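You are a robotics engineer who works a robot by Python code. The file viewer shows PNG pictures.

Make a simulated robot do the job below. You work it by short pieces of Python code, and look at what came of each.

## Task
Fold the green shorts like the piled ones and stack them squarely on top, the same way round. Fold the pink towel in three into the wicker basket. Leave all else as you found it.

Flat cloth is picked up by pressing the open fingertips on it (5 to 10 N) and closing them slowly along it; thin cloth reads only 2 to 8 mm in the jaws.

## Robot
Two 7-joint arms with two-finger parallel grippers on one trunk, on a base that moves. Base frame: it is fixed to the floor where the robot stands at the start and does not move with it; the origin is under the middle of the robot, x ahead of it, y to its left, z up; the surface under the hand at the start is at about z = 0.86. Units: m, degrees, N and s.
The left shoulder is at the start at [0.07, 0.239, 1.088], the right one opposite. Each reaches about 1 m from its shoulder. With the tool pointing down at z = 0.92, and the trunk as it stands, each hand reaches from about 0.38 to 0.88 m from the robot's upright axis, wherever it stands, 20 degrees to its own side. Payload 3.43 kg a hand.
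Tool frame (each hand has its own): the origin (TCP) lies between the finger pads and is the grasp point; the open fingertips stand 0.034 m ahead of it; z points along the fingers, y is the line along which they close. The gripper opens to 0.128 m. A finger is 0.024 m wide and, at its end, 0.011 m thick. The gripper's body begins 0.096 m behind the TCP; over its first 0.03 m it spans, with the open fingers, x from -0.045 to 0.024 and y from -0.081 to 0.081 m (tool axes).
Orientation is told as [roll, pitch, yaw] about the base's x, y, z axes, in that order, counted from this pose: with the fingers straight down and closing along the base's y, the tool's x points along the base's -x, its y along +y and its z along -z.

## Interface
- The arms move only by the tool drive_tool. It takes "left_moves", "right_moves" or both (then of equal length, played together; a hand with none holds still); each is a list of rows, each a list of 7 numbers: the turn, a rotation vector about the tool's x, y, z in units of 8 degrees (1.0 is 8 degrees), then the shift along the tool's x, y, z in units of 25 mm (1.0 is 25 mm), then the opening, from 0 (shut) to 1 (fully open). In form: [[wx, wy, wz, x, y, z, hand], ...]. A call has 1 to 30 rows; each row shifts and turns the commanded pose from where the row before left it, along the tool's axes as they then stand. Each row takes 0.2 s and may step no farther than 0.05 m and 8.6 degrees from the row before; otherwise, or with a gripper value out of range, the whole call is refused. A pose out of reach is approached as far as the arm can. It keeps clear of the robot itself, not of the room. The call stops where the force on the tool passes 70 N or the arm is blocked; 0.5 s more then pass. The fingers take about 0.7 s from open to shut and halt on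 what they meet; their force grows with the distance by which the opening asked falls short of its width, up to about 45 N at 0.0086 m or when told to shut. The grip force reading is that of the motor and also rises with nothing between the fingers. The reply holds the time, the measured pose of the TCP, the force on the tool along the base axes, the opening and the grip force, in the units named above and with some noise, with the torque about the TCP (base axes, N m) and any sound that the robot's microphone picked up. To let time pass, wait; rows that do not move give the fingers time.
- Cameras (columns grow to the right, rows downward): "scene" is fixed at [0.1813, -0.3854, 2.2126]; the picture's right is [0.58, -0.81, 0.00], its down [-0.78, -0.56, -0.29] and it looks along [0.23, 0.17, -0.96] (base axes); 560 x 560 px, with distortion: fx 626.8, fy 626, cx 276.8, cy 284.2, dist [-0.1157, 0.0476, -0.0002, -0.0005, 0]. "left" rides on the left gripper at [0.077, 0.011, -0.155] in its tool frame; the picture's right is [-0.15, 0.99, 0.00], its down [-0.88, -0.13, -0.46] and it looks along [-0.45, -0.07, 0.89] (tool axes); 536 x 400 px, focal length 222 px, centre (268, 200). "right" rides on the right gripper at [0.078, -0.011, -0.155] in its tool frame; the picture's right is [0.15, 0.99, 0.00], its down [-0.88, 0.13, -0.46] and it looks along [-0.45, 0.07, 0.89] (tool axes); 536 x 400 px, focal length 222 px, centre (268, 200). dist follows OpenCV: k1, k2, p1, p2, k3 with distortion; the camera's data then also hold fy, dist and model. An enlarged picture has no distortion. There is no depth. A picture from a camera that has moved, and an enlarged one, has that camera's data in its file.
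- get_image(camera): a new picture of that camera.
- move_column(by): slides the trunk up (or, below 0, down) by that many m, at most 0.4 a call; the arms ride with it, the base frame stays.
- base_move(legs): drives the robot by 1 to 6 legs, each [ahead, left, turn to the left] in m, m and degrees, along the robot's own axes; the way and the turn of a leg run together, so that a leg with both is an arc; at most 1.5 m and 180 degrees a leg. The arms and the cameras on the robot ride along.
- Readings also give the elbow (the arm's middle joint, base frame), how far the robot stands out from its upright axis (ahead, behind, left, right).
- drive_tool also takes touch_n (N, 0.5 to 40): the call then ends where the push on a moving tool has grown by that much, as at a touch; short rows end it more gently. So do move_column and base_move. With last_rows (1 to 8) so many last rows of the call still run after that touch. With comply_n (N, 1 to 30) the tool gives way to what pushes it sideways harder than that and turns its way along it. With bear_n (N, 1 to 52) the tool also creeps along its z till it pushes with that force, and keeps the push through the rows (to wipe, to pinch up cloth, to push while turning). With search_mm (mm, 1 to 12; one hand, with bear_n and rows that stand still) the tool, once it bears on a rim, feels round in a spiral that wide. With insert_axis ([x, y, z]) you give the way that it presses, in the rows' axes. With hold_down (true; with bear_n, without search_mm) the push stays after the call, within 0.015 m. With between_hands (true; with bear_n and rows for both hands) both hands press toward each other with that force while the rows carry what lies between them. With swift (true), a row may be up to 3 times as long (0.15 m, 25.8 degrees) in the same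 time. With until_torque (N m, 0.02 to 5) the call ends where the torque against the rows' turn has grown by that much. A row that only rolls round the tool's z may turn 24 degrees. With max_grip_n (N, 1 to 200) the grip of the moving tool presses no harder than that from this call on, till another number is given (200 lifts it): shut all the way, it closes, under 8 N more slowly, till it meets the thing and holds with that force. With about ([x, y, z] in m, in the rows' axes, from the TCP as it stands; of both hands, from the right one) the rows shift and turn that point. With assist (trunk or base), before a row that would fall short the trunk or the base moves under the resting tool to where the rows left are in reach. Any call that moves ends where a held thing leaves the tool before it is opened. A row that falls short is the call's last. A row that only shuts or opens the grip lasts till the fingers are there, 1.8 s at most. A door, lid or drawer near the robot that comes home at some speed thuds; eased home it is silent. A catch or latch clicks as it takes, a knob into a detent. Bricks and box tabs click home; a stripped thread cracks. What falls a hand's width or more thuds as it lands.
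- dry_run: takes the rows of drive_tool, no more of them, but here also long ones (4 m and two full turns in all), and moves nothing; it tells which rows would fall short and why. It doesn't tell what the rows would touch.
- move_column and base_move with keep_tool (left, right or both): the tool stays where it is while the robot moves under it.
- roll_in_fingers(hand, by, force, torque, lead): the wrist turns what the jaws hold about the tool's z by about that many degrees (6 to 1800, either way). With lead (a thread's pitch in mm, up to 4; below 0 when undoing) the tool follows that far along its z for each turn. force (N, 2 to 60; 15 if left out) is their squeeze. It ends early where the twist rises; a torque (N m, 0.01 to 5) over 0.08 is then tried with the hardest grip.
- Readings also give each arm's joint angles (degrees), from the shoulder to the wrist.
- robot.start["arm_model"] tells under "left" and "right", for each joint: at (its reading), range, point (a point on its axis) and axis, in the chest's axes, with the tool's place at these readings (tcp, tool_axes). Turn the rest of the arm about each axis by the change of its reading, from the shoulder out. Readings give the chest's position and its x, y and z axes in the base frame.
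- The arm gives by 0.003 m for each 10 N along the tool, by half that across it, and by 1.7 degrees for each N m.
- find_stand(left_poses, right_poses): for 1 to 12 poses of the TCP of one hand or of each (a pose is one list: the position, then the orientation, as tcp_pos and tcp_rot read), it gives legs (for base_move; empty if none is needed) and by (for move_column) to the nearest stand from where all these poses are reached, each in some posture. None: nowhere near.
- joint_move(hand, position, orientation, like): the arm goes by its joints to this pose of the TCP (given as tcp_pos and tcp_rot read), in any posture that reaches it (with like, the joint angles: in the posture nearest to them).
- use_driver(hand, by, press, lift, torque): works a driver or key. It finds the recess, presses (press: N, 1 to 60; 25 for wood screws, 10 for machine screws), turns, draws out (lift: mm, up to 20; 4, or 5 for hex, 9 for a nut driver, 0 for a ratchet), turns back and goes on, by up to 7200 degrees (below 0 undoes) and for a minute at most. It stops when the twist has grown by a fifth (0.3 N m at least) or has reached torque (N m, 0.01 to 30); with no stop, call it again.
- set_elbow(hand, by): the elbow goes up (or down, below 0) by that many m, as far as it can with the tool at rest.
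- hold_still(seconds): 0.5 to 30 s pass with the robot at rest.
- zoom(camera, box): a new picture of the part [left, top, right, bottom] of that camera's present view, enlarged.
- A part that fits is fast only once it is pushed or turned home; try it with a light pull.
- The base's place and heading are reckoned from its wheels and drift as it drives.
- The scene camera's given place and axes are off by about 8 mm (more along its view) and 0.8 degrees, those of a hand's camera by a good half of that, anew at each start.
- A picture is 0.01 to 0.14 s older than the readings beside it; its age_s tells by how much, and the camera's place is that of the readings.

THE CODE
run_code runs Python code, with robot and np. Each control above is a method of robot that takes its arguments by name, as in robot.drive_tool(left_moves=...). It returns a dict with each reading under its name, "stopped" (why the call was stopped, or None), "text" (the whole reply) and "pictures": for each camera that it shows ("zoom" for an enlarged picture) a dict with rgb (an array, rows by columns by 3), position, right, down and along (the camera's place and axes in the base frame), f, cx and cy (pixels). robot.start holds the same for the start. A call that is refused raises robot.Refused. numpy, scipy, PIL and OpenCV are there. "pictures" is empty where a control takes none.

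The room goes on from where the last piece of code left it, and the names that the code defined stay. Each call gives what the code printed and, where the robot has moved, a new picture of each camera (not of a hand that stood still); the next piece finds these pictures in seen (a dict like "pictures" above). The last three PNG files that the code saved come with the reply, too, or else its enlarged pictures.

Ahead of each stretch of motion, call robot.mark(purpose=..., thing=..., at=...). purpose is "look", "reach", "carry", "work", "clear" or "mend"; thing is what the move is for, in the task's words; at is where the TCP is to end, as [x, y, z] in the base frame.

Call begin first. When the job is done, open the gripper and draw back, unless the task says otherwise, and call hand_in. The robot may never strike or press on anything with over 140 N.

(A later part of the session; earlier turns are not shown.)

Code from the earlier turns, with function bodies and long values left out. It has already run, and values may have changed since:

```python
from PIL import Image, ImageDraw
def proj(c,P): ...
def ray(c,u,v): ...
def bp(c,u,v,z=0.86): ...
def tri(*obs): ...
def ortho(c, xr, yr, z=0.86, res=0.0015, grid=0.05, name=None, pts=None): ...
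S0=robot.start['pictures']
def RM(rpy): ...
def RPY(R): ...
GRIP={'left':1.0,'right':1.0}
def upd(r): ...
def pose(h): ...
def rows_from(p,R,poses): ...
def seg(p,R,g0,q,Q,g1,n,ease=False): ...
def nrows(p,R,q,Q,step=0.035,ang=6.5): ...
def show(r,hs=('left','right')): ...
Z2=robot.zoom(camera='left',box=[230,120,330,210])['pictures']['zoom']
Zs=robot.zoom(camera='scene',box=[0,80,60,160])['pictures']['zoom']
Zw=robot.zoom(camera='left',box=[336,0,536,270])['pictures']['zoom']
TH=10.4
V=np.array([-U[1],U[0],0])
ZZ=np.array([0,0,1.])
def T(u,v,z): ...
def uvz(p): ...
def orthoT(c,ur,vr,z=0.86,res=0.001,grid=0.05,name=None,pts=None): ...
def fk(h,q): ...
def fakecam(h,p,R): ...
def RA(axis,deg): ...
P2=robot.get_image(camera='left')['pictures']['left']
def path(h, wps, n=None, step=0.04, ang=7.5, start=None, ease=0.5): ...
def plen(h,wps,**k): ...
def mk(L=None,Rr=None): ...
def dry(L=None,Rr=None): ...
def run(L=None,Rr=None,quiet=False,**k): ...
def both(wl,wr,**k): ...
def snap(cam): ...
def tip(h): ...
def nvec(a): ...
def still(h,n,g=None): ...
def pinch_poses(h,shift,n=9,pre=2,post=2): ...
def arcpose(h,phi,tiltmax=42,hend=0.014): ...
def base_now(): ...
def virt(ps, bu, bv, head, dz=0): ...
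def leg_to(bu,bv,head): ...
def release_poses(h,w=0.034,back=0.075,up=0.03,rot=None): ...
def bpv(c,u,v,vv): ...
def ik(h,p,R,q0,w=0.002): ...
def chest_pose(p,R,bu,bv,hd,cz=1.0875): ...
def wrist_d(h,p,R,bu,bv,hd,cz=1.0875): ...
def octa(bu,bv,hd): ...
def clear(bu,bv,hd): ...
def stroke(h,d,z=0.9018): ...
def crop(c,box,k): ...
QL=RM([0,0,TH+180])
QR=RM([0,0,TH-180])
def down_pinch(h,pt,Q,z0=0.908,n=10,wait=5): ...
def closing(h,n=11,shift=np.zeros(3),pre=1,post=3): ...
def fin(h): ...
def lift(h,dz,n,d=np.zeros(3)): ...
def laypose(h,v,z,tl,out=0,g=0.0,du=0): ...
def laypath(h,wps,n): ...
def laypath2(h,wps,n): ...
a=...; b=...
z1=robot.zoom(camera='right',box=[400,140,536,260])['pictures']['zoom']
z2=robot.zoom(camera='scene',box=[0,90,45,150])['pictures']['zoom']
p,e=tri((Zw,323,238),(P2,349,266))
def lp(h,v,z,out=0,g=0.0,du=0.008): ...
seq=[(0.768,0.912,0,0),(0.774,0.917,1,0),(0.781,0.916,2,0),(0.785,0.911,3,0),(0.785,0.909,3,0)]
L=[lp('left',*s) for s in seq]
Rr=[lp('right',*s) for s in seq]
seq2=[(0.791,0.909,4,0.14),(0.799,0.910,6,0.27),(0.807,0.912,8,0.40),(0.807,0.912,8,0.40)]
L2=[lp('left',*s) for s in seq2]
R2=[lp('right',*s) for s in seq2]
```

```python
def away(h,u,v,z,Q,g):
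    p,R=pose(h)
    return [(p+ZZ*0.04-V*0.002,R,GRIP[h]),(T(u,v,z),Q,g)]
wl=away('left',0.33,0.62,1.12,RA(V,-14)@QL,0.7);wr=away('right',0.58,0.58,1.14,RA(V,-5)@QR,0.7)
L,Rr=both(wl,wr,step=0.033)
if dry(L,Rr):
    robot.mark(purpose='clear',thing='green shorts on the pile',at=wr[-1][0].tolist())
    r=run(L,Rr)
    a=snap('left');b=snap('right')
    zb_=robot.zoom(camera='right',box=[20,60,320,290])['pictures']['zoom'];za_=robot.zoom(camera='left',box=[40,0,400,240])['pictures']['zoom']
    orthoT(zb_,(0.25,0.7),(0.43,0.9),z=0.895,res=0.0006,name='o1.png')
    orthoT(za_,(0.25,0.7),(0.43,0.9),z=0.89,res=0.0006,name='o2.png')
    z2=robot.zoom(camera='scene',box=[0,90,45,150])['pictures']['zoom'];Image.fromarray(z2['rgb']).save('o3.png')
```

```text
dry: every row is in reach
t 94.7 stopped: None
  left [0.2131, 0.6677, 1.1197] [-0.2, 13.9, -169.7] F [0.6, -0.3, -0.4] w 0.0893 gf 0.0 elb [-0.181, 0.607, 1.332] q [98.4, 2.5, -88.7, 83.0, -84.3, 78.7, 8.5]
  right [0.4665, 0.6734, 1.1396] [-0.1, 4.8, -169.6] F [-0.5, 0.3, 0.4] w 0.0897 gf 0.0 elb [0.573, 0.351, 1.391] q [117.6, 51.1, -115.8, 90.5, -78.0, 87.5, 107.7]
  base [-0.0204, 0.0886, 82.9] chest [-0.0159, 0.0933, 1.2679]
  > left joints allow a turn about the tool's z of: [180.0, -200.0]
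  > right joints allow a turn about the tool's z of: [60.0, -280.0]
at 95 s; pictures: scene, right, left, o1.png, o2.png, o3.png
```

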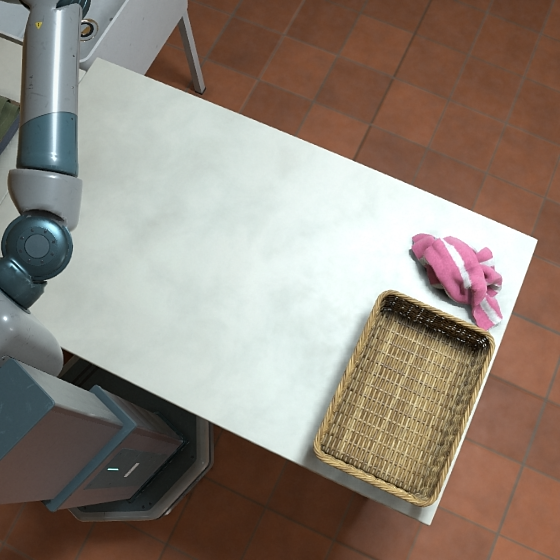

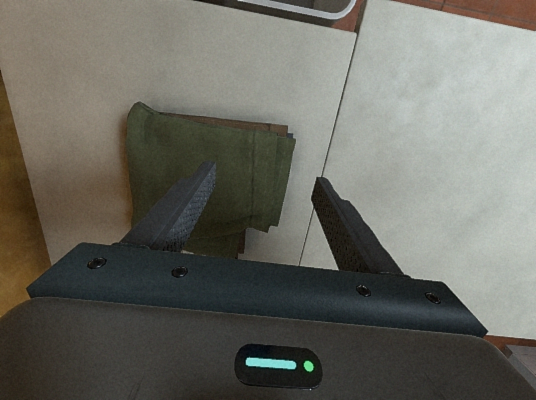

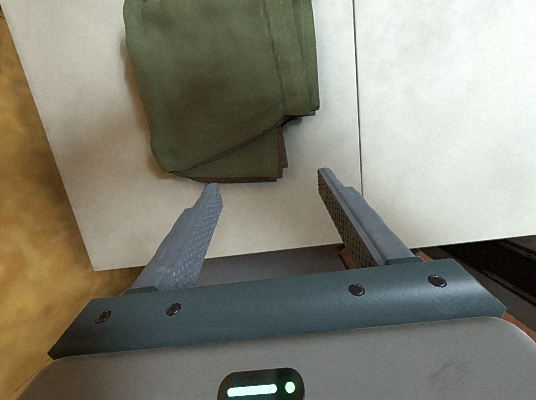

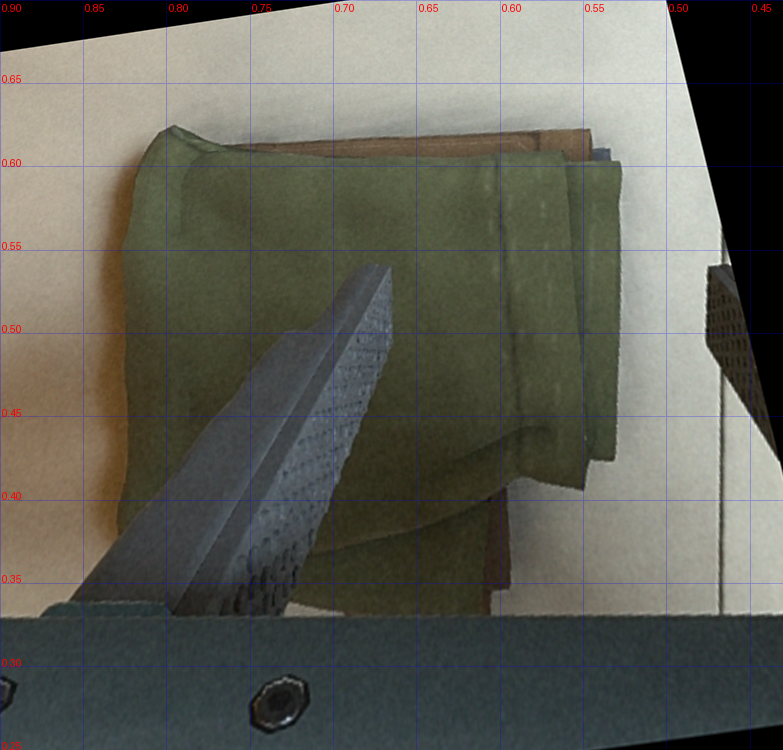

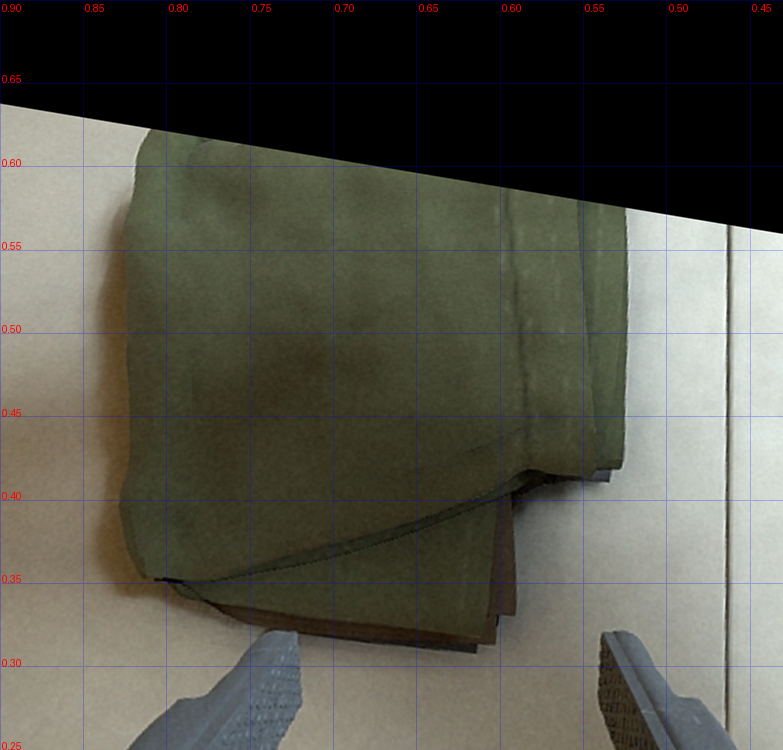

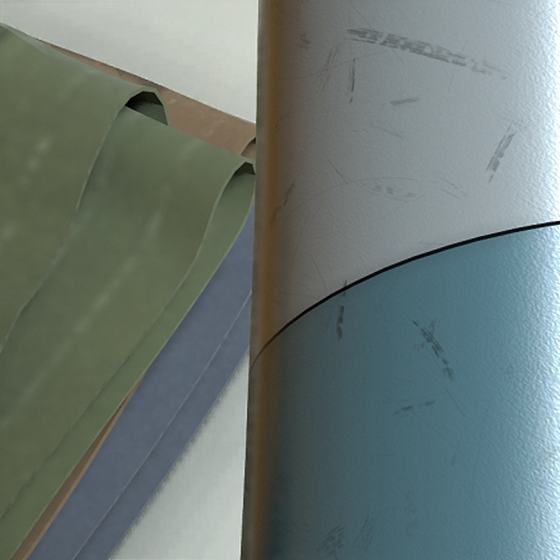

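```python
ZT=robot.zoom(camera='scene',box=[405,222,515,332])['pictures']['zoom']
S8=snap('scene')
Image.fromarray(ZT['rgb']).resize((1120,1120),Image.BICUBIC).save('o1.png')
orthoT(ZT,(0.53,0.83),(-0.78,-0.44),z=0.875,res=0.0004,name='o2.png')
crop(S0['right'],(0,85,220,235),5).save('o3.png')
```

```text
at 95 s; pictures: o1.png, o2.png, o3.png
```

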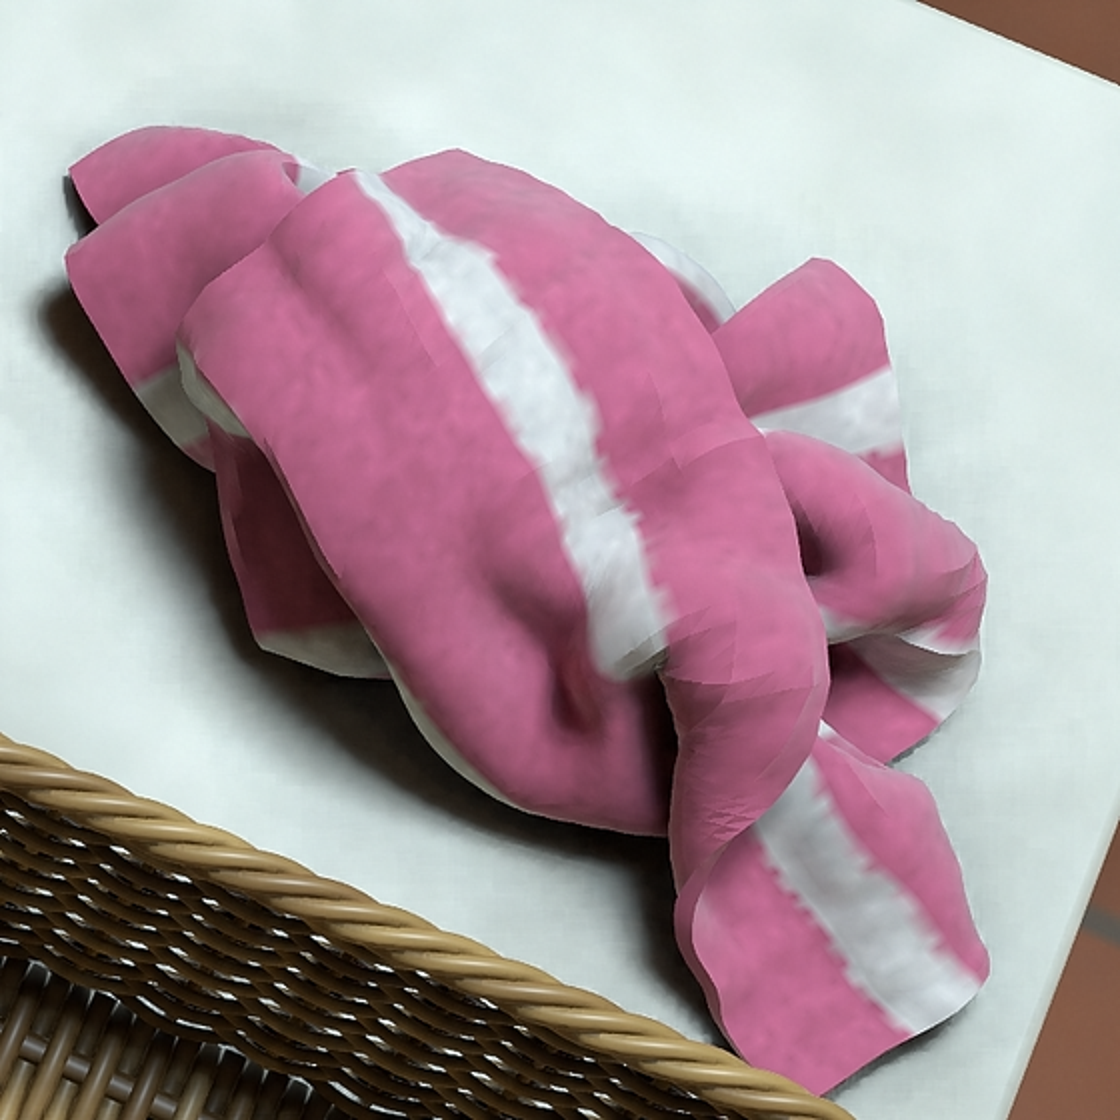

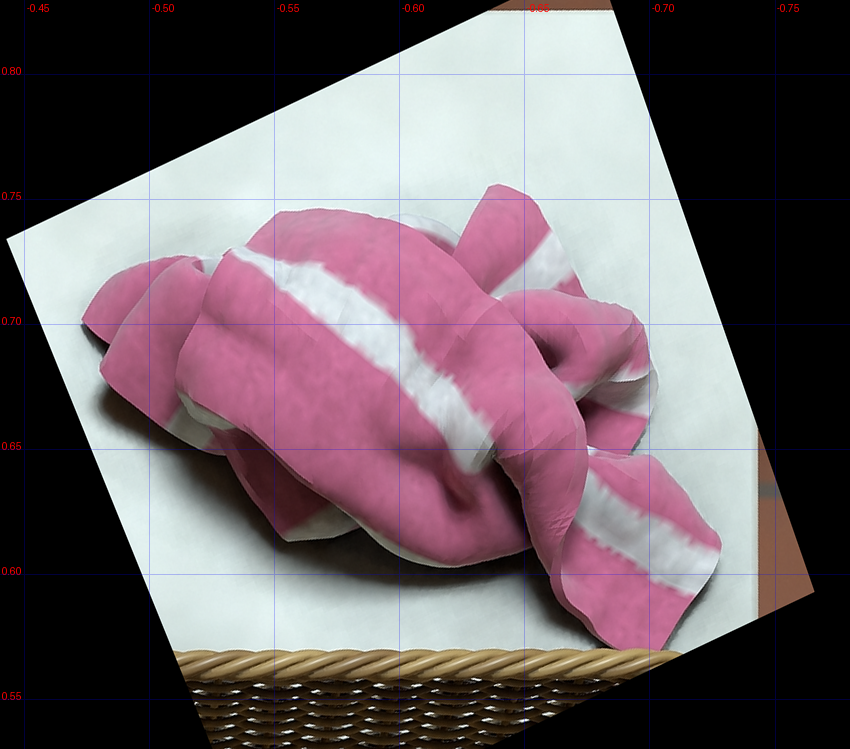

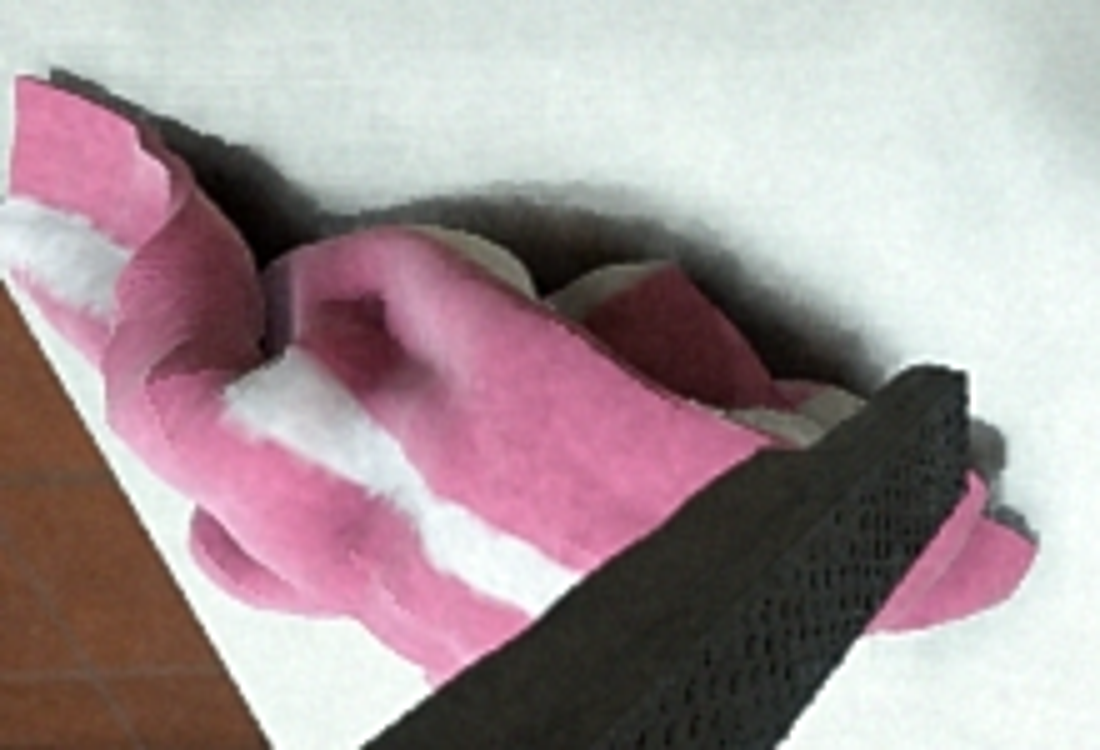

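```python
robot.mark(purpose='reach',thing='pink towel, free corner',at=T(0.585,-0.695,0.9).tolist())
lg=leg_to(-0.20,-0.45,15);print(lg)
r=upd(robot.base_move(legs=[lg]));show(r)
print(uvz(base_now()[0]),base_now()[1]-TH,r['stands out'],uvz(tip('left')),uvz(tip('right')))
S9=snap('scene');a=snap('left');b=snap('right')
orthoT(b,(0.1,0.85),(-0.8,-0.3),z=0.865,res=0.0008,name='o1.png',pts=[uvz(tip('left')),uvz(tip('right'))])
orthoT(a,(0.1,0.85),(-0.8,-0.3),z=0.865,res=0.0008,name='o2.png',pts=[uvz(tip('left')),uvz(tip('right'))])
```

```text
[-0.5378073370617471, -0.26621823253063265, -57.50000000000001]
t 98.9 stopped: None
  left [0.4987, -0.3521, 1.1194] [-0.2, 13.9, 133.8] F [0.1, -0.8, -0.4] w 0.0893 gf 0.1 elb [0.23, -0.058, 1.332] q [98.4, 2.5, -88.8, 83.0, -84.3, 78.7, 8.5]
  right [0.6436, -0.5604, 1.1394] [-0.1, 4.8, 133.9] F [0.0, 0.4, 0.4] w 0.0897 gf 0.1 elb [0.434, -0.827, 1.391] q [117.5, 51.1, -115.8, 90.4, -78.0, 87.5, 107.6]
  base [-0.1139, -0.4819, 26.2] chest [-0.1066, -0.4788, 1.2679]
  > cut short: leg 1
[-0.19902097 -0.45342196  0.        ] 15.799999999999999 [0.71, 0.3, 0.3, 0.64] [ 0.43154155 -0.44309387  1.08639584] [ 0.53348344 -0.66971526  1.10551929]
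at 99 s; pictures: scene, right, left, o1.png, o2.png
```

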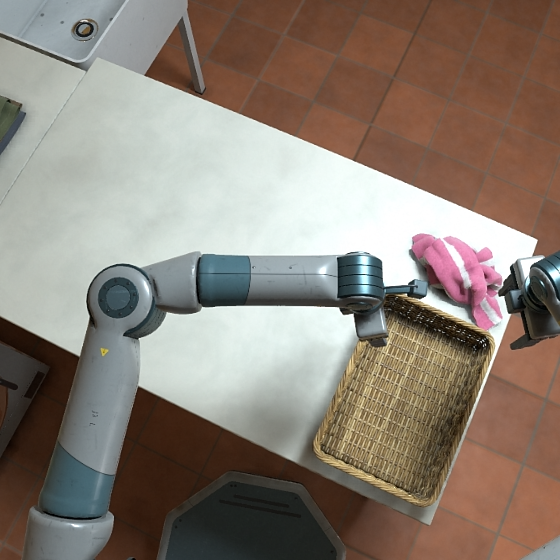

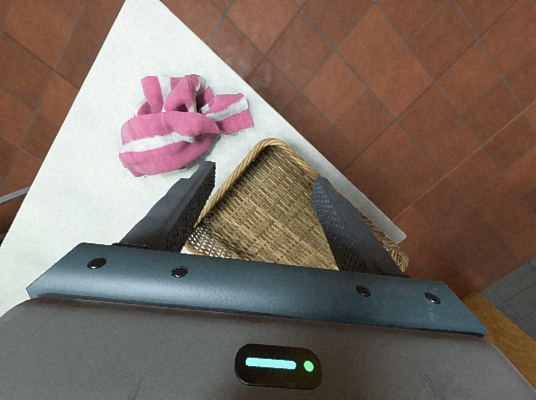

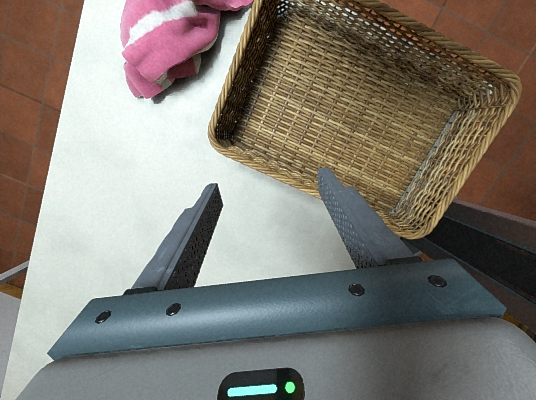

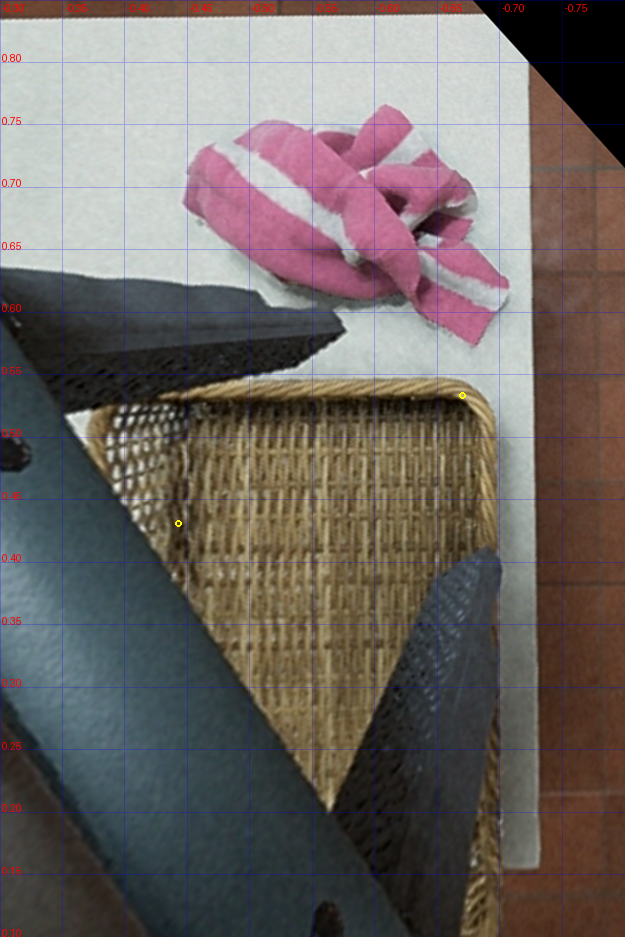

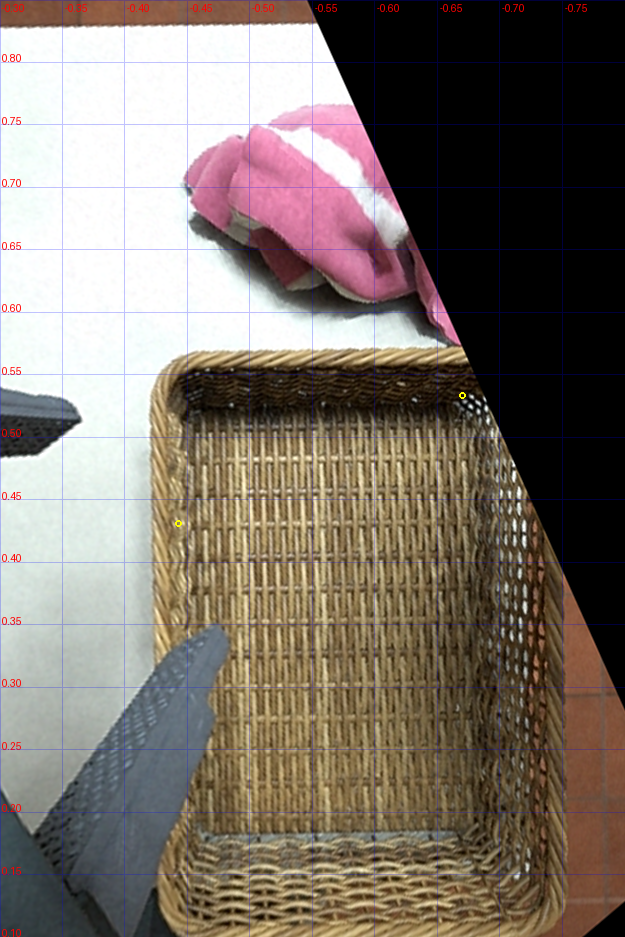

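```python
print(r['text'])
zr=robot.zoom(camera='right',box=[105,60,275,190])['pictures']['zoom'];zl=robot.zoom(camera='left',box=[105,0,275,125])['pictures']['zoom']
Image.fromarray(zr['rgb']).resize((1072,800),Image.BICUBIC).save('o1.png');Image.fromarray(zl['rgb']).resize((1072,800),Image.BICUBIC).save('o2.png')
print('near right corner',uvz(bp(b,407,237,0.86)),uvz(bp(S9,430,524,0.86)))
print('far right corner',uvz(bp(S9,538,240,0.86)))
print('right edge',uvz(bp(b,160,0,0.86)),uvz(bp(b,250,88,0.86)),'far edge',uvz(bp(b,126,1,0.86)),uvz(bp(b,0,246,0.86)),uvz(bp(a,82,1,0.86)),uvz(bp(a,1,398,0.86)))
print('scene far edge',uvz(bp(S9,98,58,0.86)),uvz(bp(S9,320,148,0.86)))
```

```text
t: 98.9
left_tcp_pos: [0.4987, -0.3521, 1.1194]
left_tcp_rot: [-0.2, 13.9, 133.8]
left_ft_force: [0.1, -0.8, -0.4]
left_moment: [0.11, 0.03, 0.02]
left_grip_width: 0.0893
left_gripper_force: 0.1
left_joint angles: [98.4, 2.5, -88.8, 83.0, -84.3, 78.7, 8.5]
left_elbow: [0.23, -0.058, 1.332]
right_tcp_pos: [0.6436, -0.5604, 1.1394]
right_tcp_rot: [-0.1, 4.8, 133.9]
right_ft_force: [0.0, 0.4, 0.4]
right_moment: [-0.05, 0.01, -0.02]
right_grip_width: 0.0897
right_gripper_force: 0.1
right_joint angles: [117.5, 51.1, -115.8, 90.4, -78.0, 87.5, 107.6]
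right_elbow: [0.434, -0.827, 1.391]
trunk travel left (down, up): [-0.748, 0.192]
robot x, y, heading: [-0.1139, -0.4819, 26.2]
stands out: [0.71, 0.3, 0.3, 0.64]
chest position: [-0.1066, -0.4788, 1.2679]
chest axes: [[0.8961, 0.4438, -0.0048], [-0.4438, 0.8961, 0.0016], [0.0051, 0.0007, 1.0]]
cut short: leg 1
near right corner [ 0.14843768 -0.72990654  0.86      ] [ 0.14112013 -0.74658862  0.86      ]
far right corner [ 0.83370872 -0.74706703  0.86      ]
right edge [ 0.80191367 -0.72328208  0.86      ] [ 0.61862882 -0.72313225  0.86      ] far edge [ 0.84030935 -0.68683371  0.86      ] [ 0.83574243 -0.08957399  0.86      ] [ 0.83856726 -0.55127166  0.86      ] [0.82010358 0.42710786 0.86      ]
scene far edge [0.82721214 0.44131367 0.86      ] [ 0.82914081 -0.18597322  0.86      ]
at 99 s; pictures: o1.png, o2.png
```

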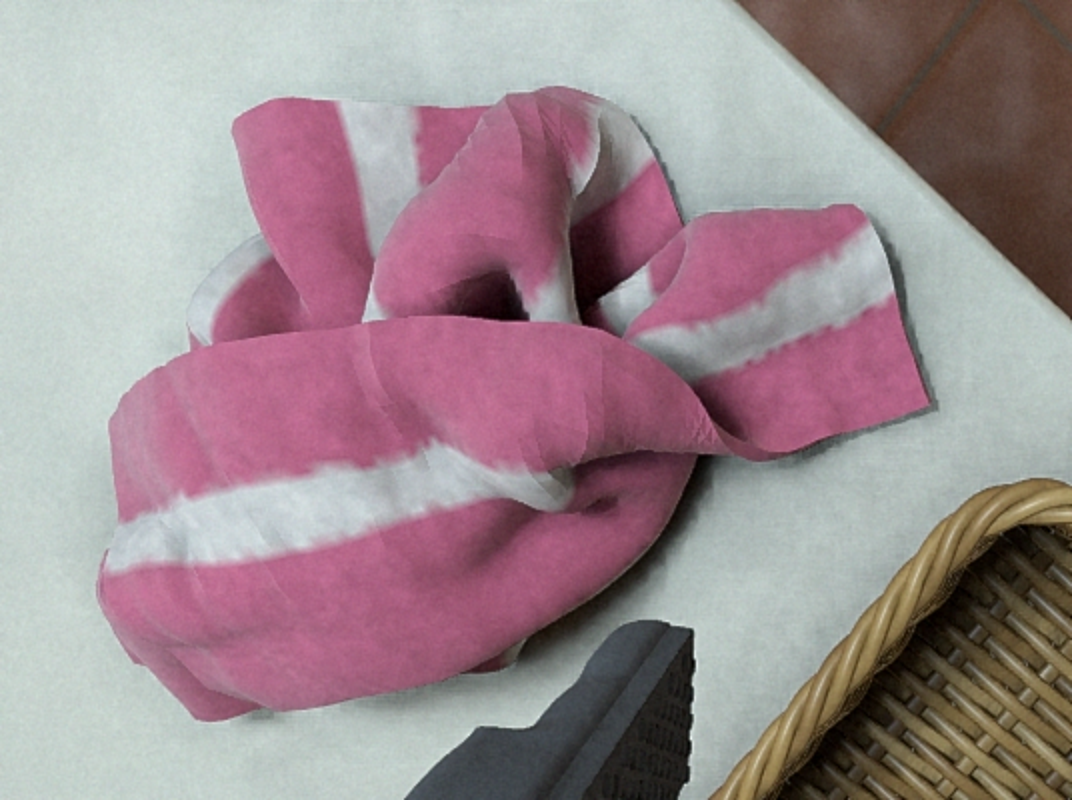

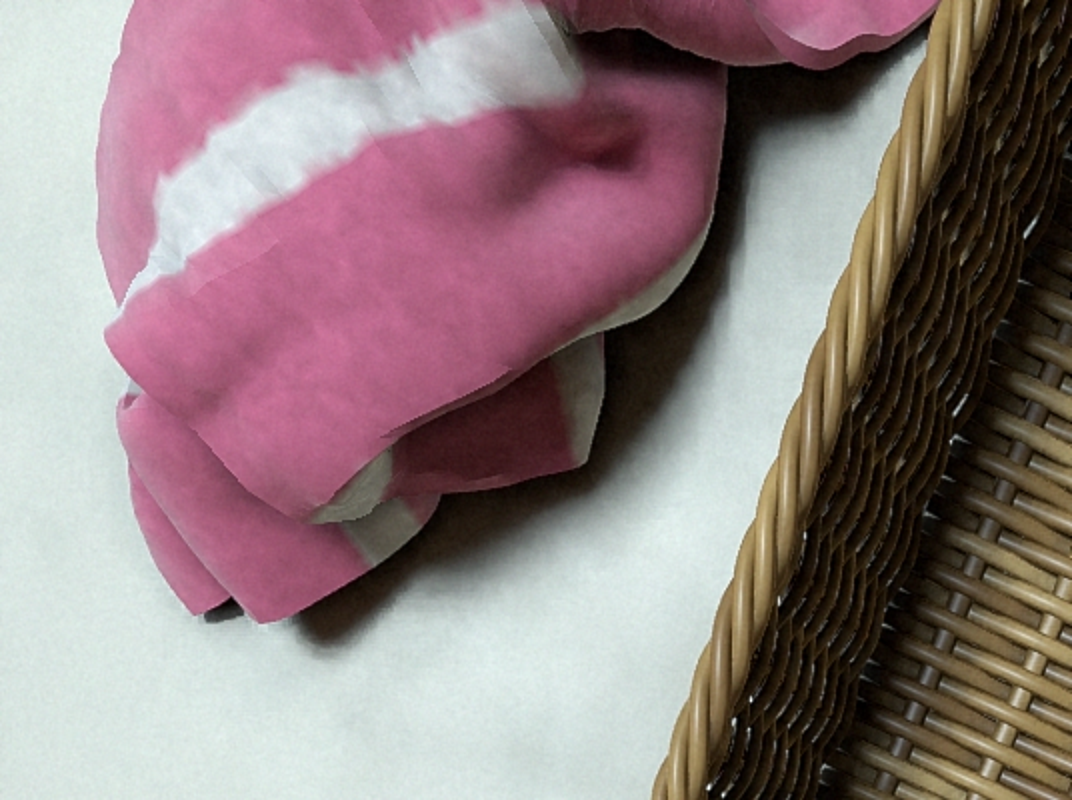

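```python
OFF=T(0.007,0.022,0)
def sc(c):
    c=dict(c);c['position']=np.array(c['position'])+OFF;return c
def T2(*obs):
    p,e=tri(*obs);return uvz(p).round(4).tolist(),round(max(e),4)
ZTs=sc(ZT)
print('stripe end at corner',T2((ZTs,912/2,1035/2),(zr,895/2,295/2)))
print('corner1',uvz(bp(zr,930/2,403/2,0.866)).round(4),'long',uvz(bp(zr,895/2,295/2,0.866)).round(4),'short',uvz(bp(zr,830/2,440/2,0.87)).round(4),uvz(bp(zr,760/2,460/2,0.885)).round(4))
print('stripe left end',T2((ZTs,345/2,175/2),(zr,105/2,572/2),(zl,112/2,325/2)))
print('corner2?',T2((ZTs,455/2,150/2),(zr,110/2,420/2)))
print('dimple',T2((ZTs,625/2,680/2),(zr,560/2,510/2),(zl,580/2,95/2)))
S9s=sc(S9)
zk=robot.zoom(camera='scene',box=[300,280,520,520])['pictures']['zoom'];zk=sc(zk)
zkl=robot.zoom(camera='left',box=[196,0,536,254])['pictures']['zoom']
for z in (0.94,0.95,0.96,0.97):
    print(z,'scene far/near/left/right',uvz(bp(S9s,440,313,z))[0].round(3),uvz(bp(S9s,372,484,z))[0].round(3),uvz(bp(S9s,343,381,z))[1].round(3),uvz(bp(S9s,464,425,z))[1].round(3),
      '| left cam',uvz(bp(a,229,73,z))[0].round(3),uvz(bp(a,478,162,z))[0].round(3),uvz(bp(a,270,178,z))[1].round(3),uvz(bp(a,450,36,z))[1].round(3),'| right cam',uvz(bp(b,225,180,z))[0].round(3),uvz(bp(b,310,165,z))[1].round(3))
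```

```text
stripe end at corner ([0.5993, -0.6966, 0.8733], 0.0002)
corner1 [ 0.5723 -0.6804  0.866 ] long [ 0.5995 -0.6964  0.866 ] short [ 0.5879 -0.6526  0.87  ] [ 0.5991 -0.6367  0.885 ]
stripe left end ([0.7108, -0.5032, 0.9226], 0.003)
corner2? ([0.7399, -0.5273, 0.8989], 0.0005)
dimple ([0.629, -0.5981, 0.9164], 0.0056)
0.94 scene far/near/left/right 0.548 0.169 -0.437 -0.695 | left cam 0.545 0.156 -0.428 -0.705 | right cam 0.553 -0.701
0.95 scene far/near/left/right 0.545 0.168 -0.437 -0.693 | left cam 0.542 0.164 -0.43 -0.699 | right cam 0.553 -0.701
0.96 scene far/near/left/right 0.542 0.168 -0.436 -0.691 | left cam 0.539 0.172 -0.431 -0.692 | right cam 0.554 -0.702
0.97 scene far/near/left/right 0.538 0.167 -0.436 -0.688 | left cam 0.536 0.18 -0.432 -0.685 | right cam 0.554 -0.702
at 99 s; pictures: 185_zoom.png, 186_zoom.png
```

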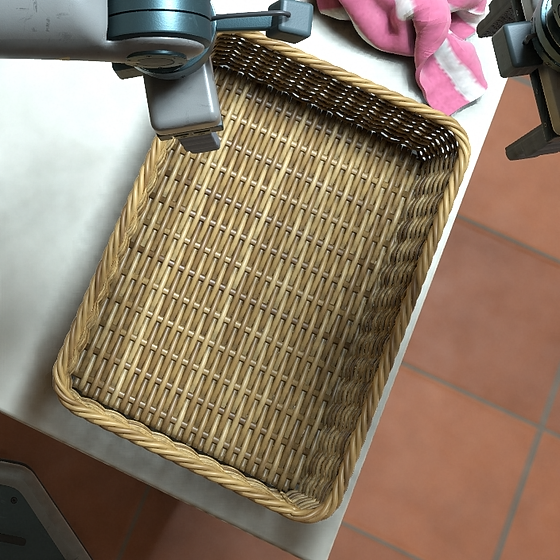

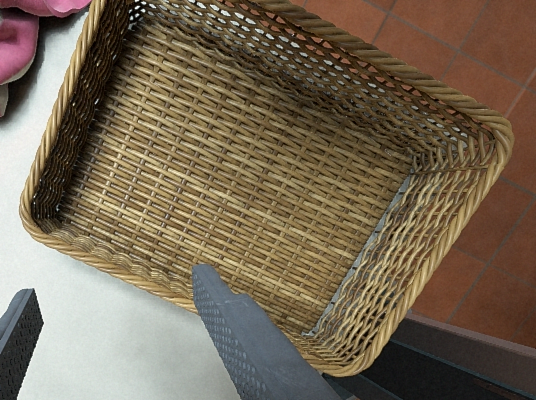

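```python
def RT(psi,fwd=0):
    # tool yaw psi in table axes; fwd: lean of the fingers toward the tool's -x side
    Q=RM([0,0,TH+psi]);return Q@RA([0,1,0],-fwd)
def tcp(tp,Q): return np.array(tp)-Q[:,2]*0.034
Q1=RT(-122,12);print(uvz(Q1[:,0]),uvz(Q1[:,1]),uvz(Q1[:,2]))
W=0.042;g=W/0.128
c1=T(0.5935,-0.674,0)
QLr=RT(145,-55);print(uvz(QLr[:,0]),uvz(QLr[:,2]))
wr=[(tcp(c1+T(0.005,0.008,1.04),RT(-145,9)),RT(-145,9),0.45),(tcp(c1+[0,0,0.865]-Q1[:,2]*0.10,Q1),Q1,g)]
wl=[(T(0.27,-0.20,1.05),QLr,0.6)]
L,Rr=both(wl,wr)
if dry(L,Rr):
    robot.mark(purpose='reach',thing='pink towel, free corner',at=tcp(c1+[0,0,0.865],Q1).tolist())
    r=run(L,Rr)
    b=snap('right')
    zz_=robot.zoom(camera='right',box=[170,80,380,260])['pictures']['zoom']
    P=[c1+nvec(-32)*s*W/2+nvec(58)*t*0.012+[0,0,0.866] for s in(-1,1) for t in(-1,1)]
    orthoT(zz_,(0.5,0.68),(-0.76,-0.58),z=0.868,res=0.0003,grid=0.02,name='o1.png',pts=[uvz(p) for p in P])
    orthoT(b,(0.48,0.68),(-0.76,-0.56),z=0.957,res=0.0003,grid=0.02,name='o2.png',pts=[uvz(p-Q1[:,2]*0.093) for p in P])
```

```text
[ 0.51833926  0.82951621 -0.20791169] [ 0.8480481  -0.52991926  0.        ] [-0.11017641 -0.17631911 -0.9781476 ]
[ 0.46984631 -0.32898993  0.81915204] [ 0.67101007 -0.46984631 -0.57357644]
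dry: every row is in reach
t 103.6 stopped: None
  left [0.3026, -0.1474, 1.0494] [-0.2, 54.9, 155.3] F [1.4, -1.6, -1.7] w 0.0773 gf 0.1 elb [-0.1, 0.185, 1.194] q [71.9, 59.0, -85.1, 140.1, -139.6, 44.9, 44.7]
  right [0.7163, -0.5297, 0.9963] [-0.1, -12.0, -111.6] F [0.2, 0.6, 0.8] w 0.0417 gf 0.1 elb [0.482, -0.707, 1.295] q [96.1, 36.3, -111.1, 59.5, -80.9, 88.7, -20.7]
  base [-0.114, -0.4819, 26.2] chest [-0.1083, -0.4772, 1.2677]
  > left joints allow a turn about the tool's z of: [250.0, -190.0]
  > right joints allow a turn about the tool's z of: [190.0, -150.0]
at 104 s; pictures: scene, right, left, o1.png, o2.png
```

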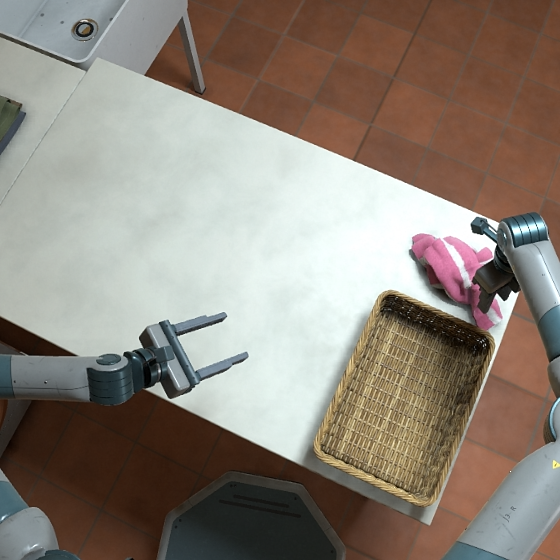

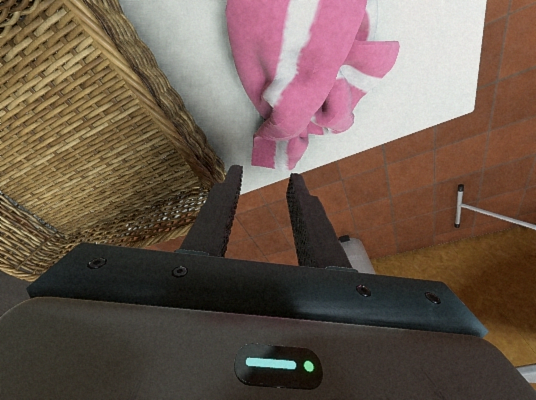

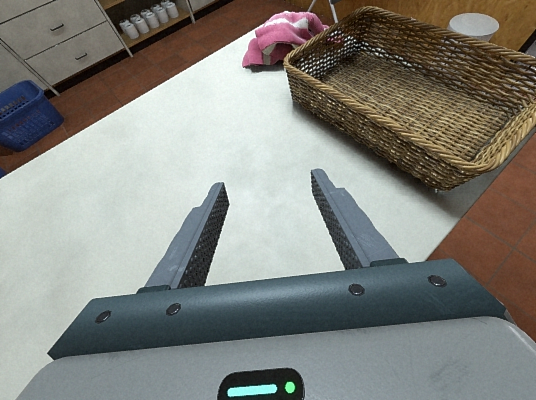

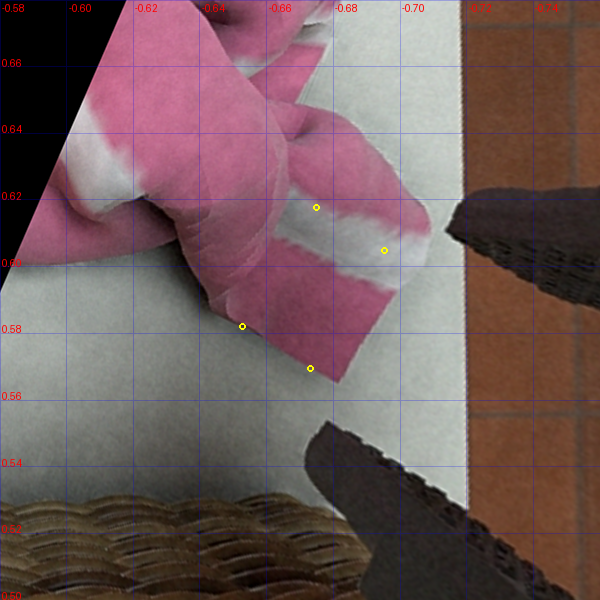

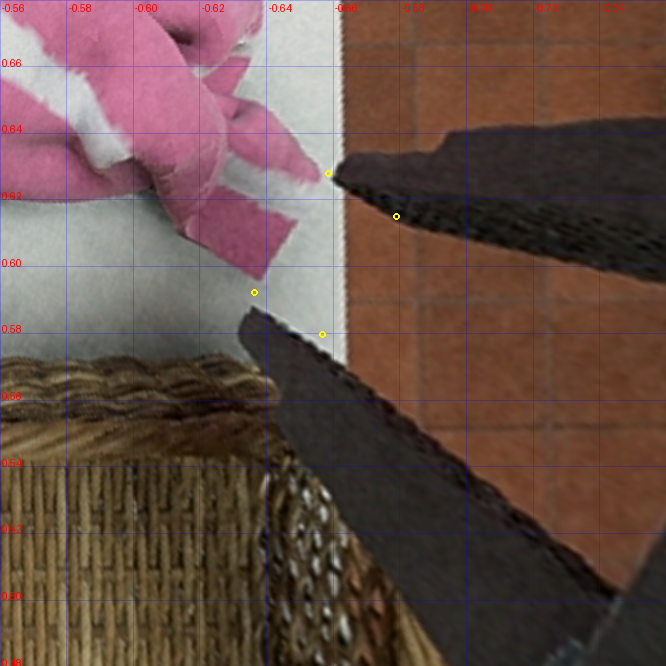

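```python
Q1=RT(-122,16);W=0.046;g=W/0.128
c1=T(0.5925,-0.670,0)
Rr=path('right',[(tcp(c1+[0,0,0.866]-Q1[:,2]*0.06,Q1),Q1,g),(tcp(c1+[0,0,0.866]-Q1[:,2]*0.008,Q1),Q1,g)],n=7)
r=run(None,Rr,quiet=True)
if r['stopped'] is None:
    r=run(None,still('right',6),bear_n=6)
    robot.zoom(camera='right',box=[190,110,350,240])
else: show(r)
```

```text
t 107.2 stopped: None
  left [0.3023, -0.1471, 1.0495] [-0.2, 54.9, 155.3] F [1.7, -1.5, -1.7] w 0.0773 gf 0.0 elb [-0.1, 0.185, 1.194] q [71.9, 59.0, -85.1, 140.1, -139.6, 44.9, 44.7]
  right [0.7076, -0.5419, 0.9021] [0.2, -16.0, -111.7] F [0.9, 0.9, 3.9] w 0.0448 gf 0.1 elb [0.484, -0.691, 1.243] q [88.1, 34.0, -112.7, 55.8, -83.7, 84.2, -20.7]
  base [-0.114, -0.4819, 26.2] chest [-0.1088, -0.477, 1.2678]
  > right joints allow a turn about the tool's z of: [190.0, -150.0]
at 107 s; pictures: scene, right, 194_zoom.png
```

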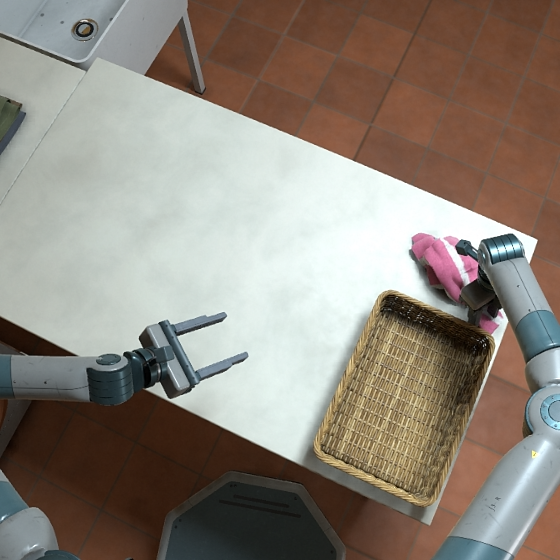

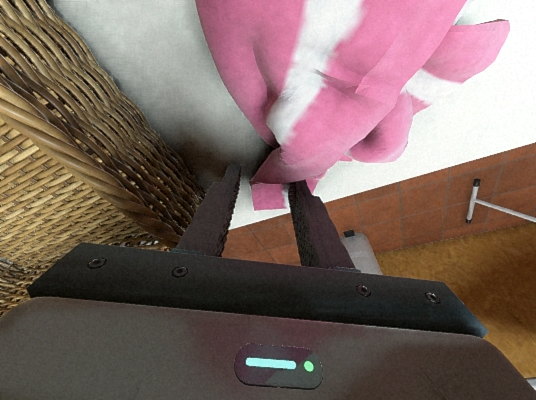

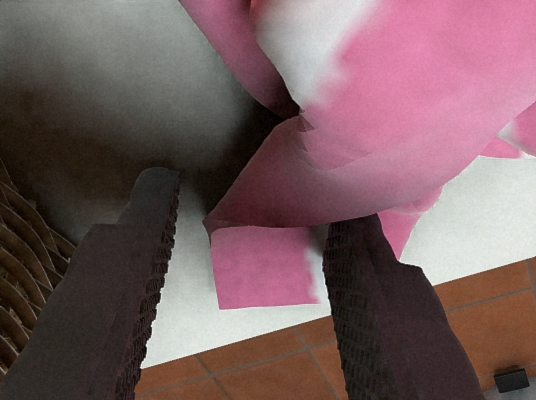

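```python
r=run(None,closing('right',n=7,shift=nvec(-32)*0.017,pre=2,post=3),bear_n=6)
robot.zoom(camera='right',box=[190,110,350,240]);
```

```text
t 109.7 stopped: None
  left [0.3019, -0.1468, 1.0488] [-0.2, 55.0, 155.3] F [1.7, -1.5, -1.7] w 0.0773 gf 0.1 elb [-0.1, 0.185, 1.193] q [71.8, 59.0, -85.2, 140.0, -139.7, 44.9, 44.6]
  right [0.7226, -0.5479, 0.9014] [0.4, -16.0, -111.7] F [-1.4, 1.4, 5.5] w 0.0045 gf 9.0 elb [0.484, -0.681, 1.237] q [87.2, 32.7, -112.3, 50.6, -83.6, 84.4, -24.4]
  base [-0.114, -0.4818, 26.2] chest [-0.1093, -0.4769, 1.2677]
  > right joints allow a turn about the tool's z of: [200.0, -140.0]
at 110 s; pictures: scene, right, 197_zoom.png
```

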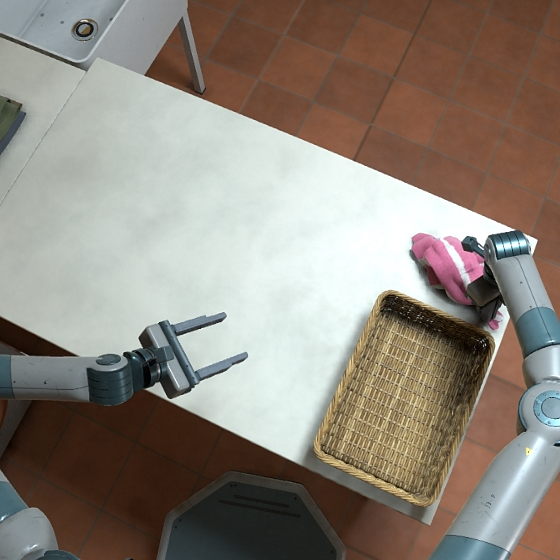

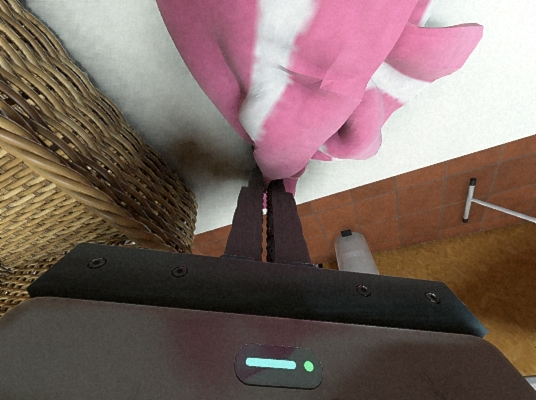

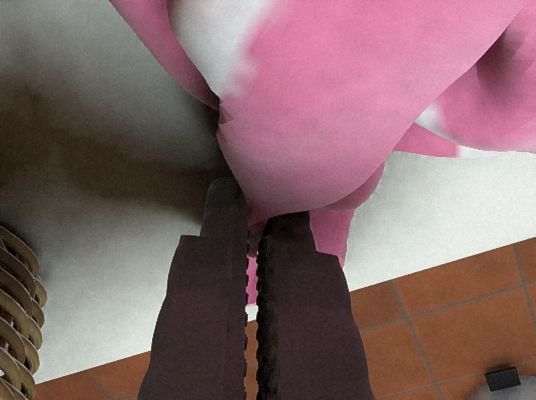

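```python
Qh=RT(-35,42);print(uvz(Qh[:,0]),uvz(Qh[:,2]))
robot.mark(purpose='work',thing='pink towel, lifted to unfurl',at=tcp(T(0.65,-0.44,1.50),Qh).tolist())
w1=[(tcp(T(0.622,-0.665,0.93),Q1),Q1,0),(tcp(T(0.65,-0.61,1.04),RT(-95,22)),RT(-95,22),0),(tcp(T(0.65,-0.44,1.31),Qh),Qh,0)]
Rr=path('right',w1,step=0.036)
print(len(Rr))
if dry(None,Rr):
    r=run(None,Rr)
    robot.get_image(camera='left')
```

```text
[-0.6087486   0.42625036 -0.66913061] [ 0.5481197  -0.38379755 -0.74314483]
17
dry: every row is in reach
t 114.4 stopped: None
  left [0.3021, -0.1463, 1.0486] [-0.1, 55.0, 155.4] F [1.9, -1.8, -1.4] w 0.0773 gf 0.2 elb [-0.1, 0.185, 1.193] q [71.8, 59.1, -85.1, 140.1, -139.7, 44.9, 44.7]
  right [0.6988, -0.3077, 1.3341] [0.2, -41.9, -24.7] F [0.4, 1.5, 1.1] w 0.0038 gf 5.7 elb [0.412, -0.554, 1.482] q [121.9, 12.1, -113.1, 61.9, -97.6, 94.7, -87.5]
  base [-0.114, -0.4819, 26.2] chest [-0.1088, -0.4762, 1.2676]
  > right joints allow a turn about the tool's z of: [260.0, -80.0]
at 115 s; pictures: scene, right
```

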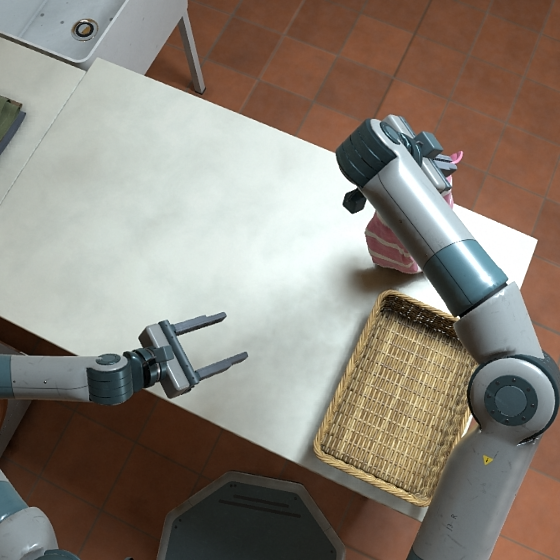

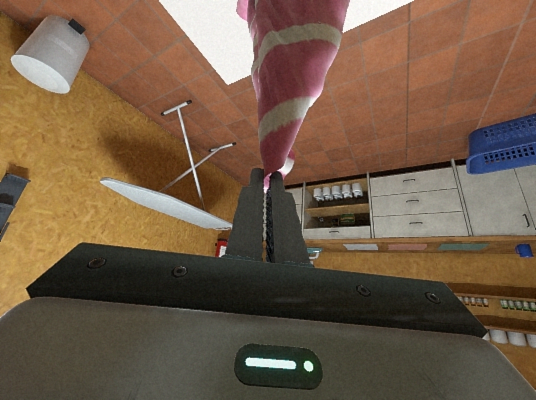

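```python
r=upd(robot.move_column(by=0.185));show(r)
a=snap('left');b=snap('right');S10=sc(snap('scene'))
```

```text
t 120.7 stopped: None
  left [0.3023, -0.1457, 1.2329] [-0.1, 54.9, 155.4] F [1.9, -1.9, -2.2] w 0.0773 gf 0.0 elb [-0.101, 0.185, 1.378] q [71.8, 59.1, -85.1, 140.2, -139.6, 44.9, 44.6]
  right [0.6996, -0.3079, 1.5175] [0.2, -41.8, -24.7] F [0.4, 1.3, 0.4] w 0.0038 gf 5.2 elb [0.412, -0.555, 1.666] q [121.9, 12.2, -113.3, 62.1, -97.4, 94.6, -87.4]
  base [-0.114, -0.4819, 26.2] chest [-0.1078, -0.4754, 1.452]
at 121 s; pictures: scene, right, left
```

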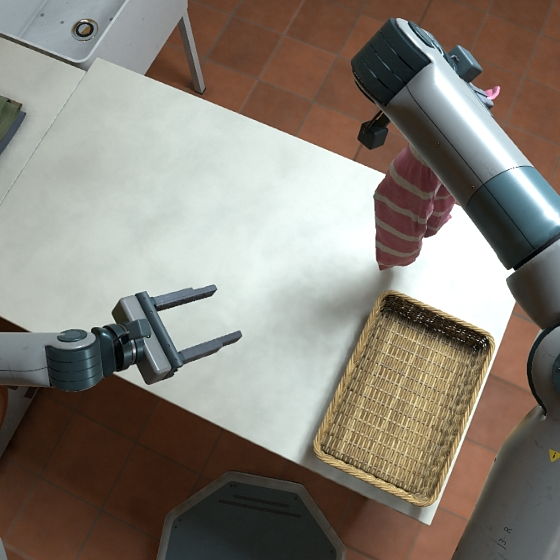

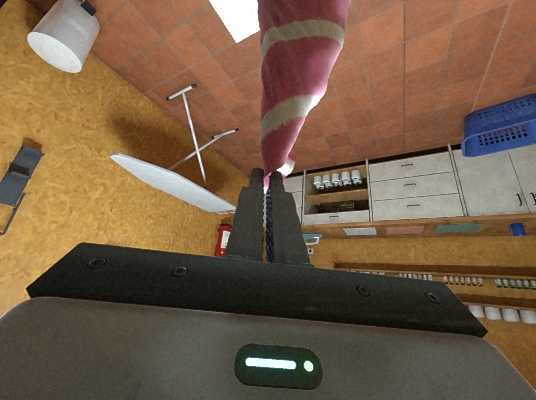

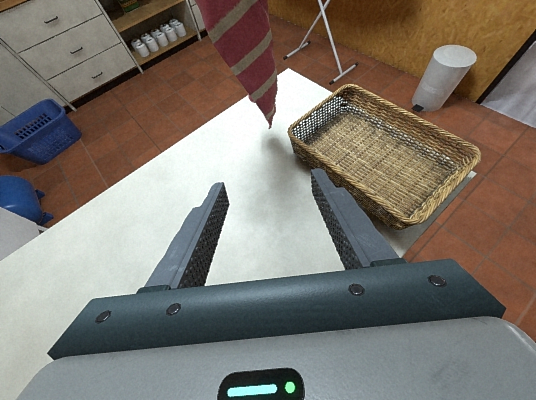

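```python
QLh=RT(148,-90)
wl=[(T(0.41,-0.28,1.25),QLh,0.6)]
L=path('left',wl)
if dry(L,None):
    robot.mark(purpose='reach',thing='pink towel, second corner',at=T(0.62,-0.44,1.22).tolist())
    r=run(L,None)
    a=snap('left');b=snap('right');S10=sc(snap('scene'))
    zl=robot.zoom(camera='left',box=[130,0,410,280])['pictures']['zoom']
    zs=sc(robot.zoom(camera='scene',box=[350,130,490,280])['pictures']['zoom'])
    zr=robot.zoom(camera='right',box=[190,0,390,200])['pictures']['zoom']
```

```text
dry: every row is in reach
t 126.8 stopped: None
  left [0.4542, -0.2032, 1.2519] [-109.2, 89.8, 49.0] F [2.4, -1.5, -3.4] w 0.0773 gf 0.1 elb [-0.045, 0.047, 1.147] q [33.1, 31.3, -48.9, 119.3, -164.2, 25.6, 30.0]
  right [0.6995, -0.3085, 1.5186] [0.2, -41.8, -24.7] F [0.7, 1.0, 0.3] w 0.0038 gf 5.4 elb [0.412, -0.555, 1.667] q [122.0, 12.2, -113.3, 62.1, -97.4, 94.7, -87.4]
  base [-0.114, -0.4819, 26.2] chest [-0.1075, -0.4763, 1.4524]
  > left joints allow a turn about the tool's z of: [200.0, -170.0]
at 127 s; pictures: scene, left, 213_zoom.png, 214_zoom.png, 215_zoom.png
```

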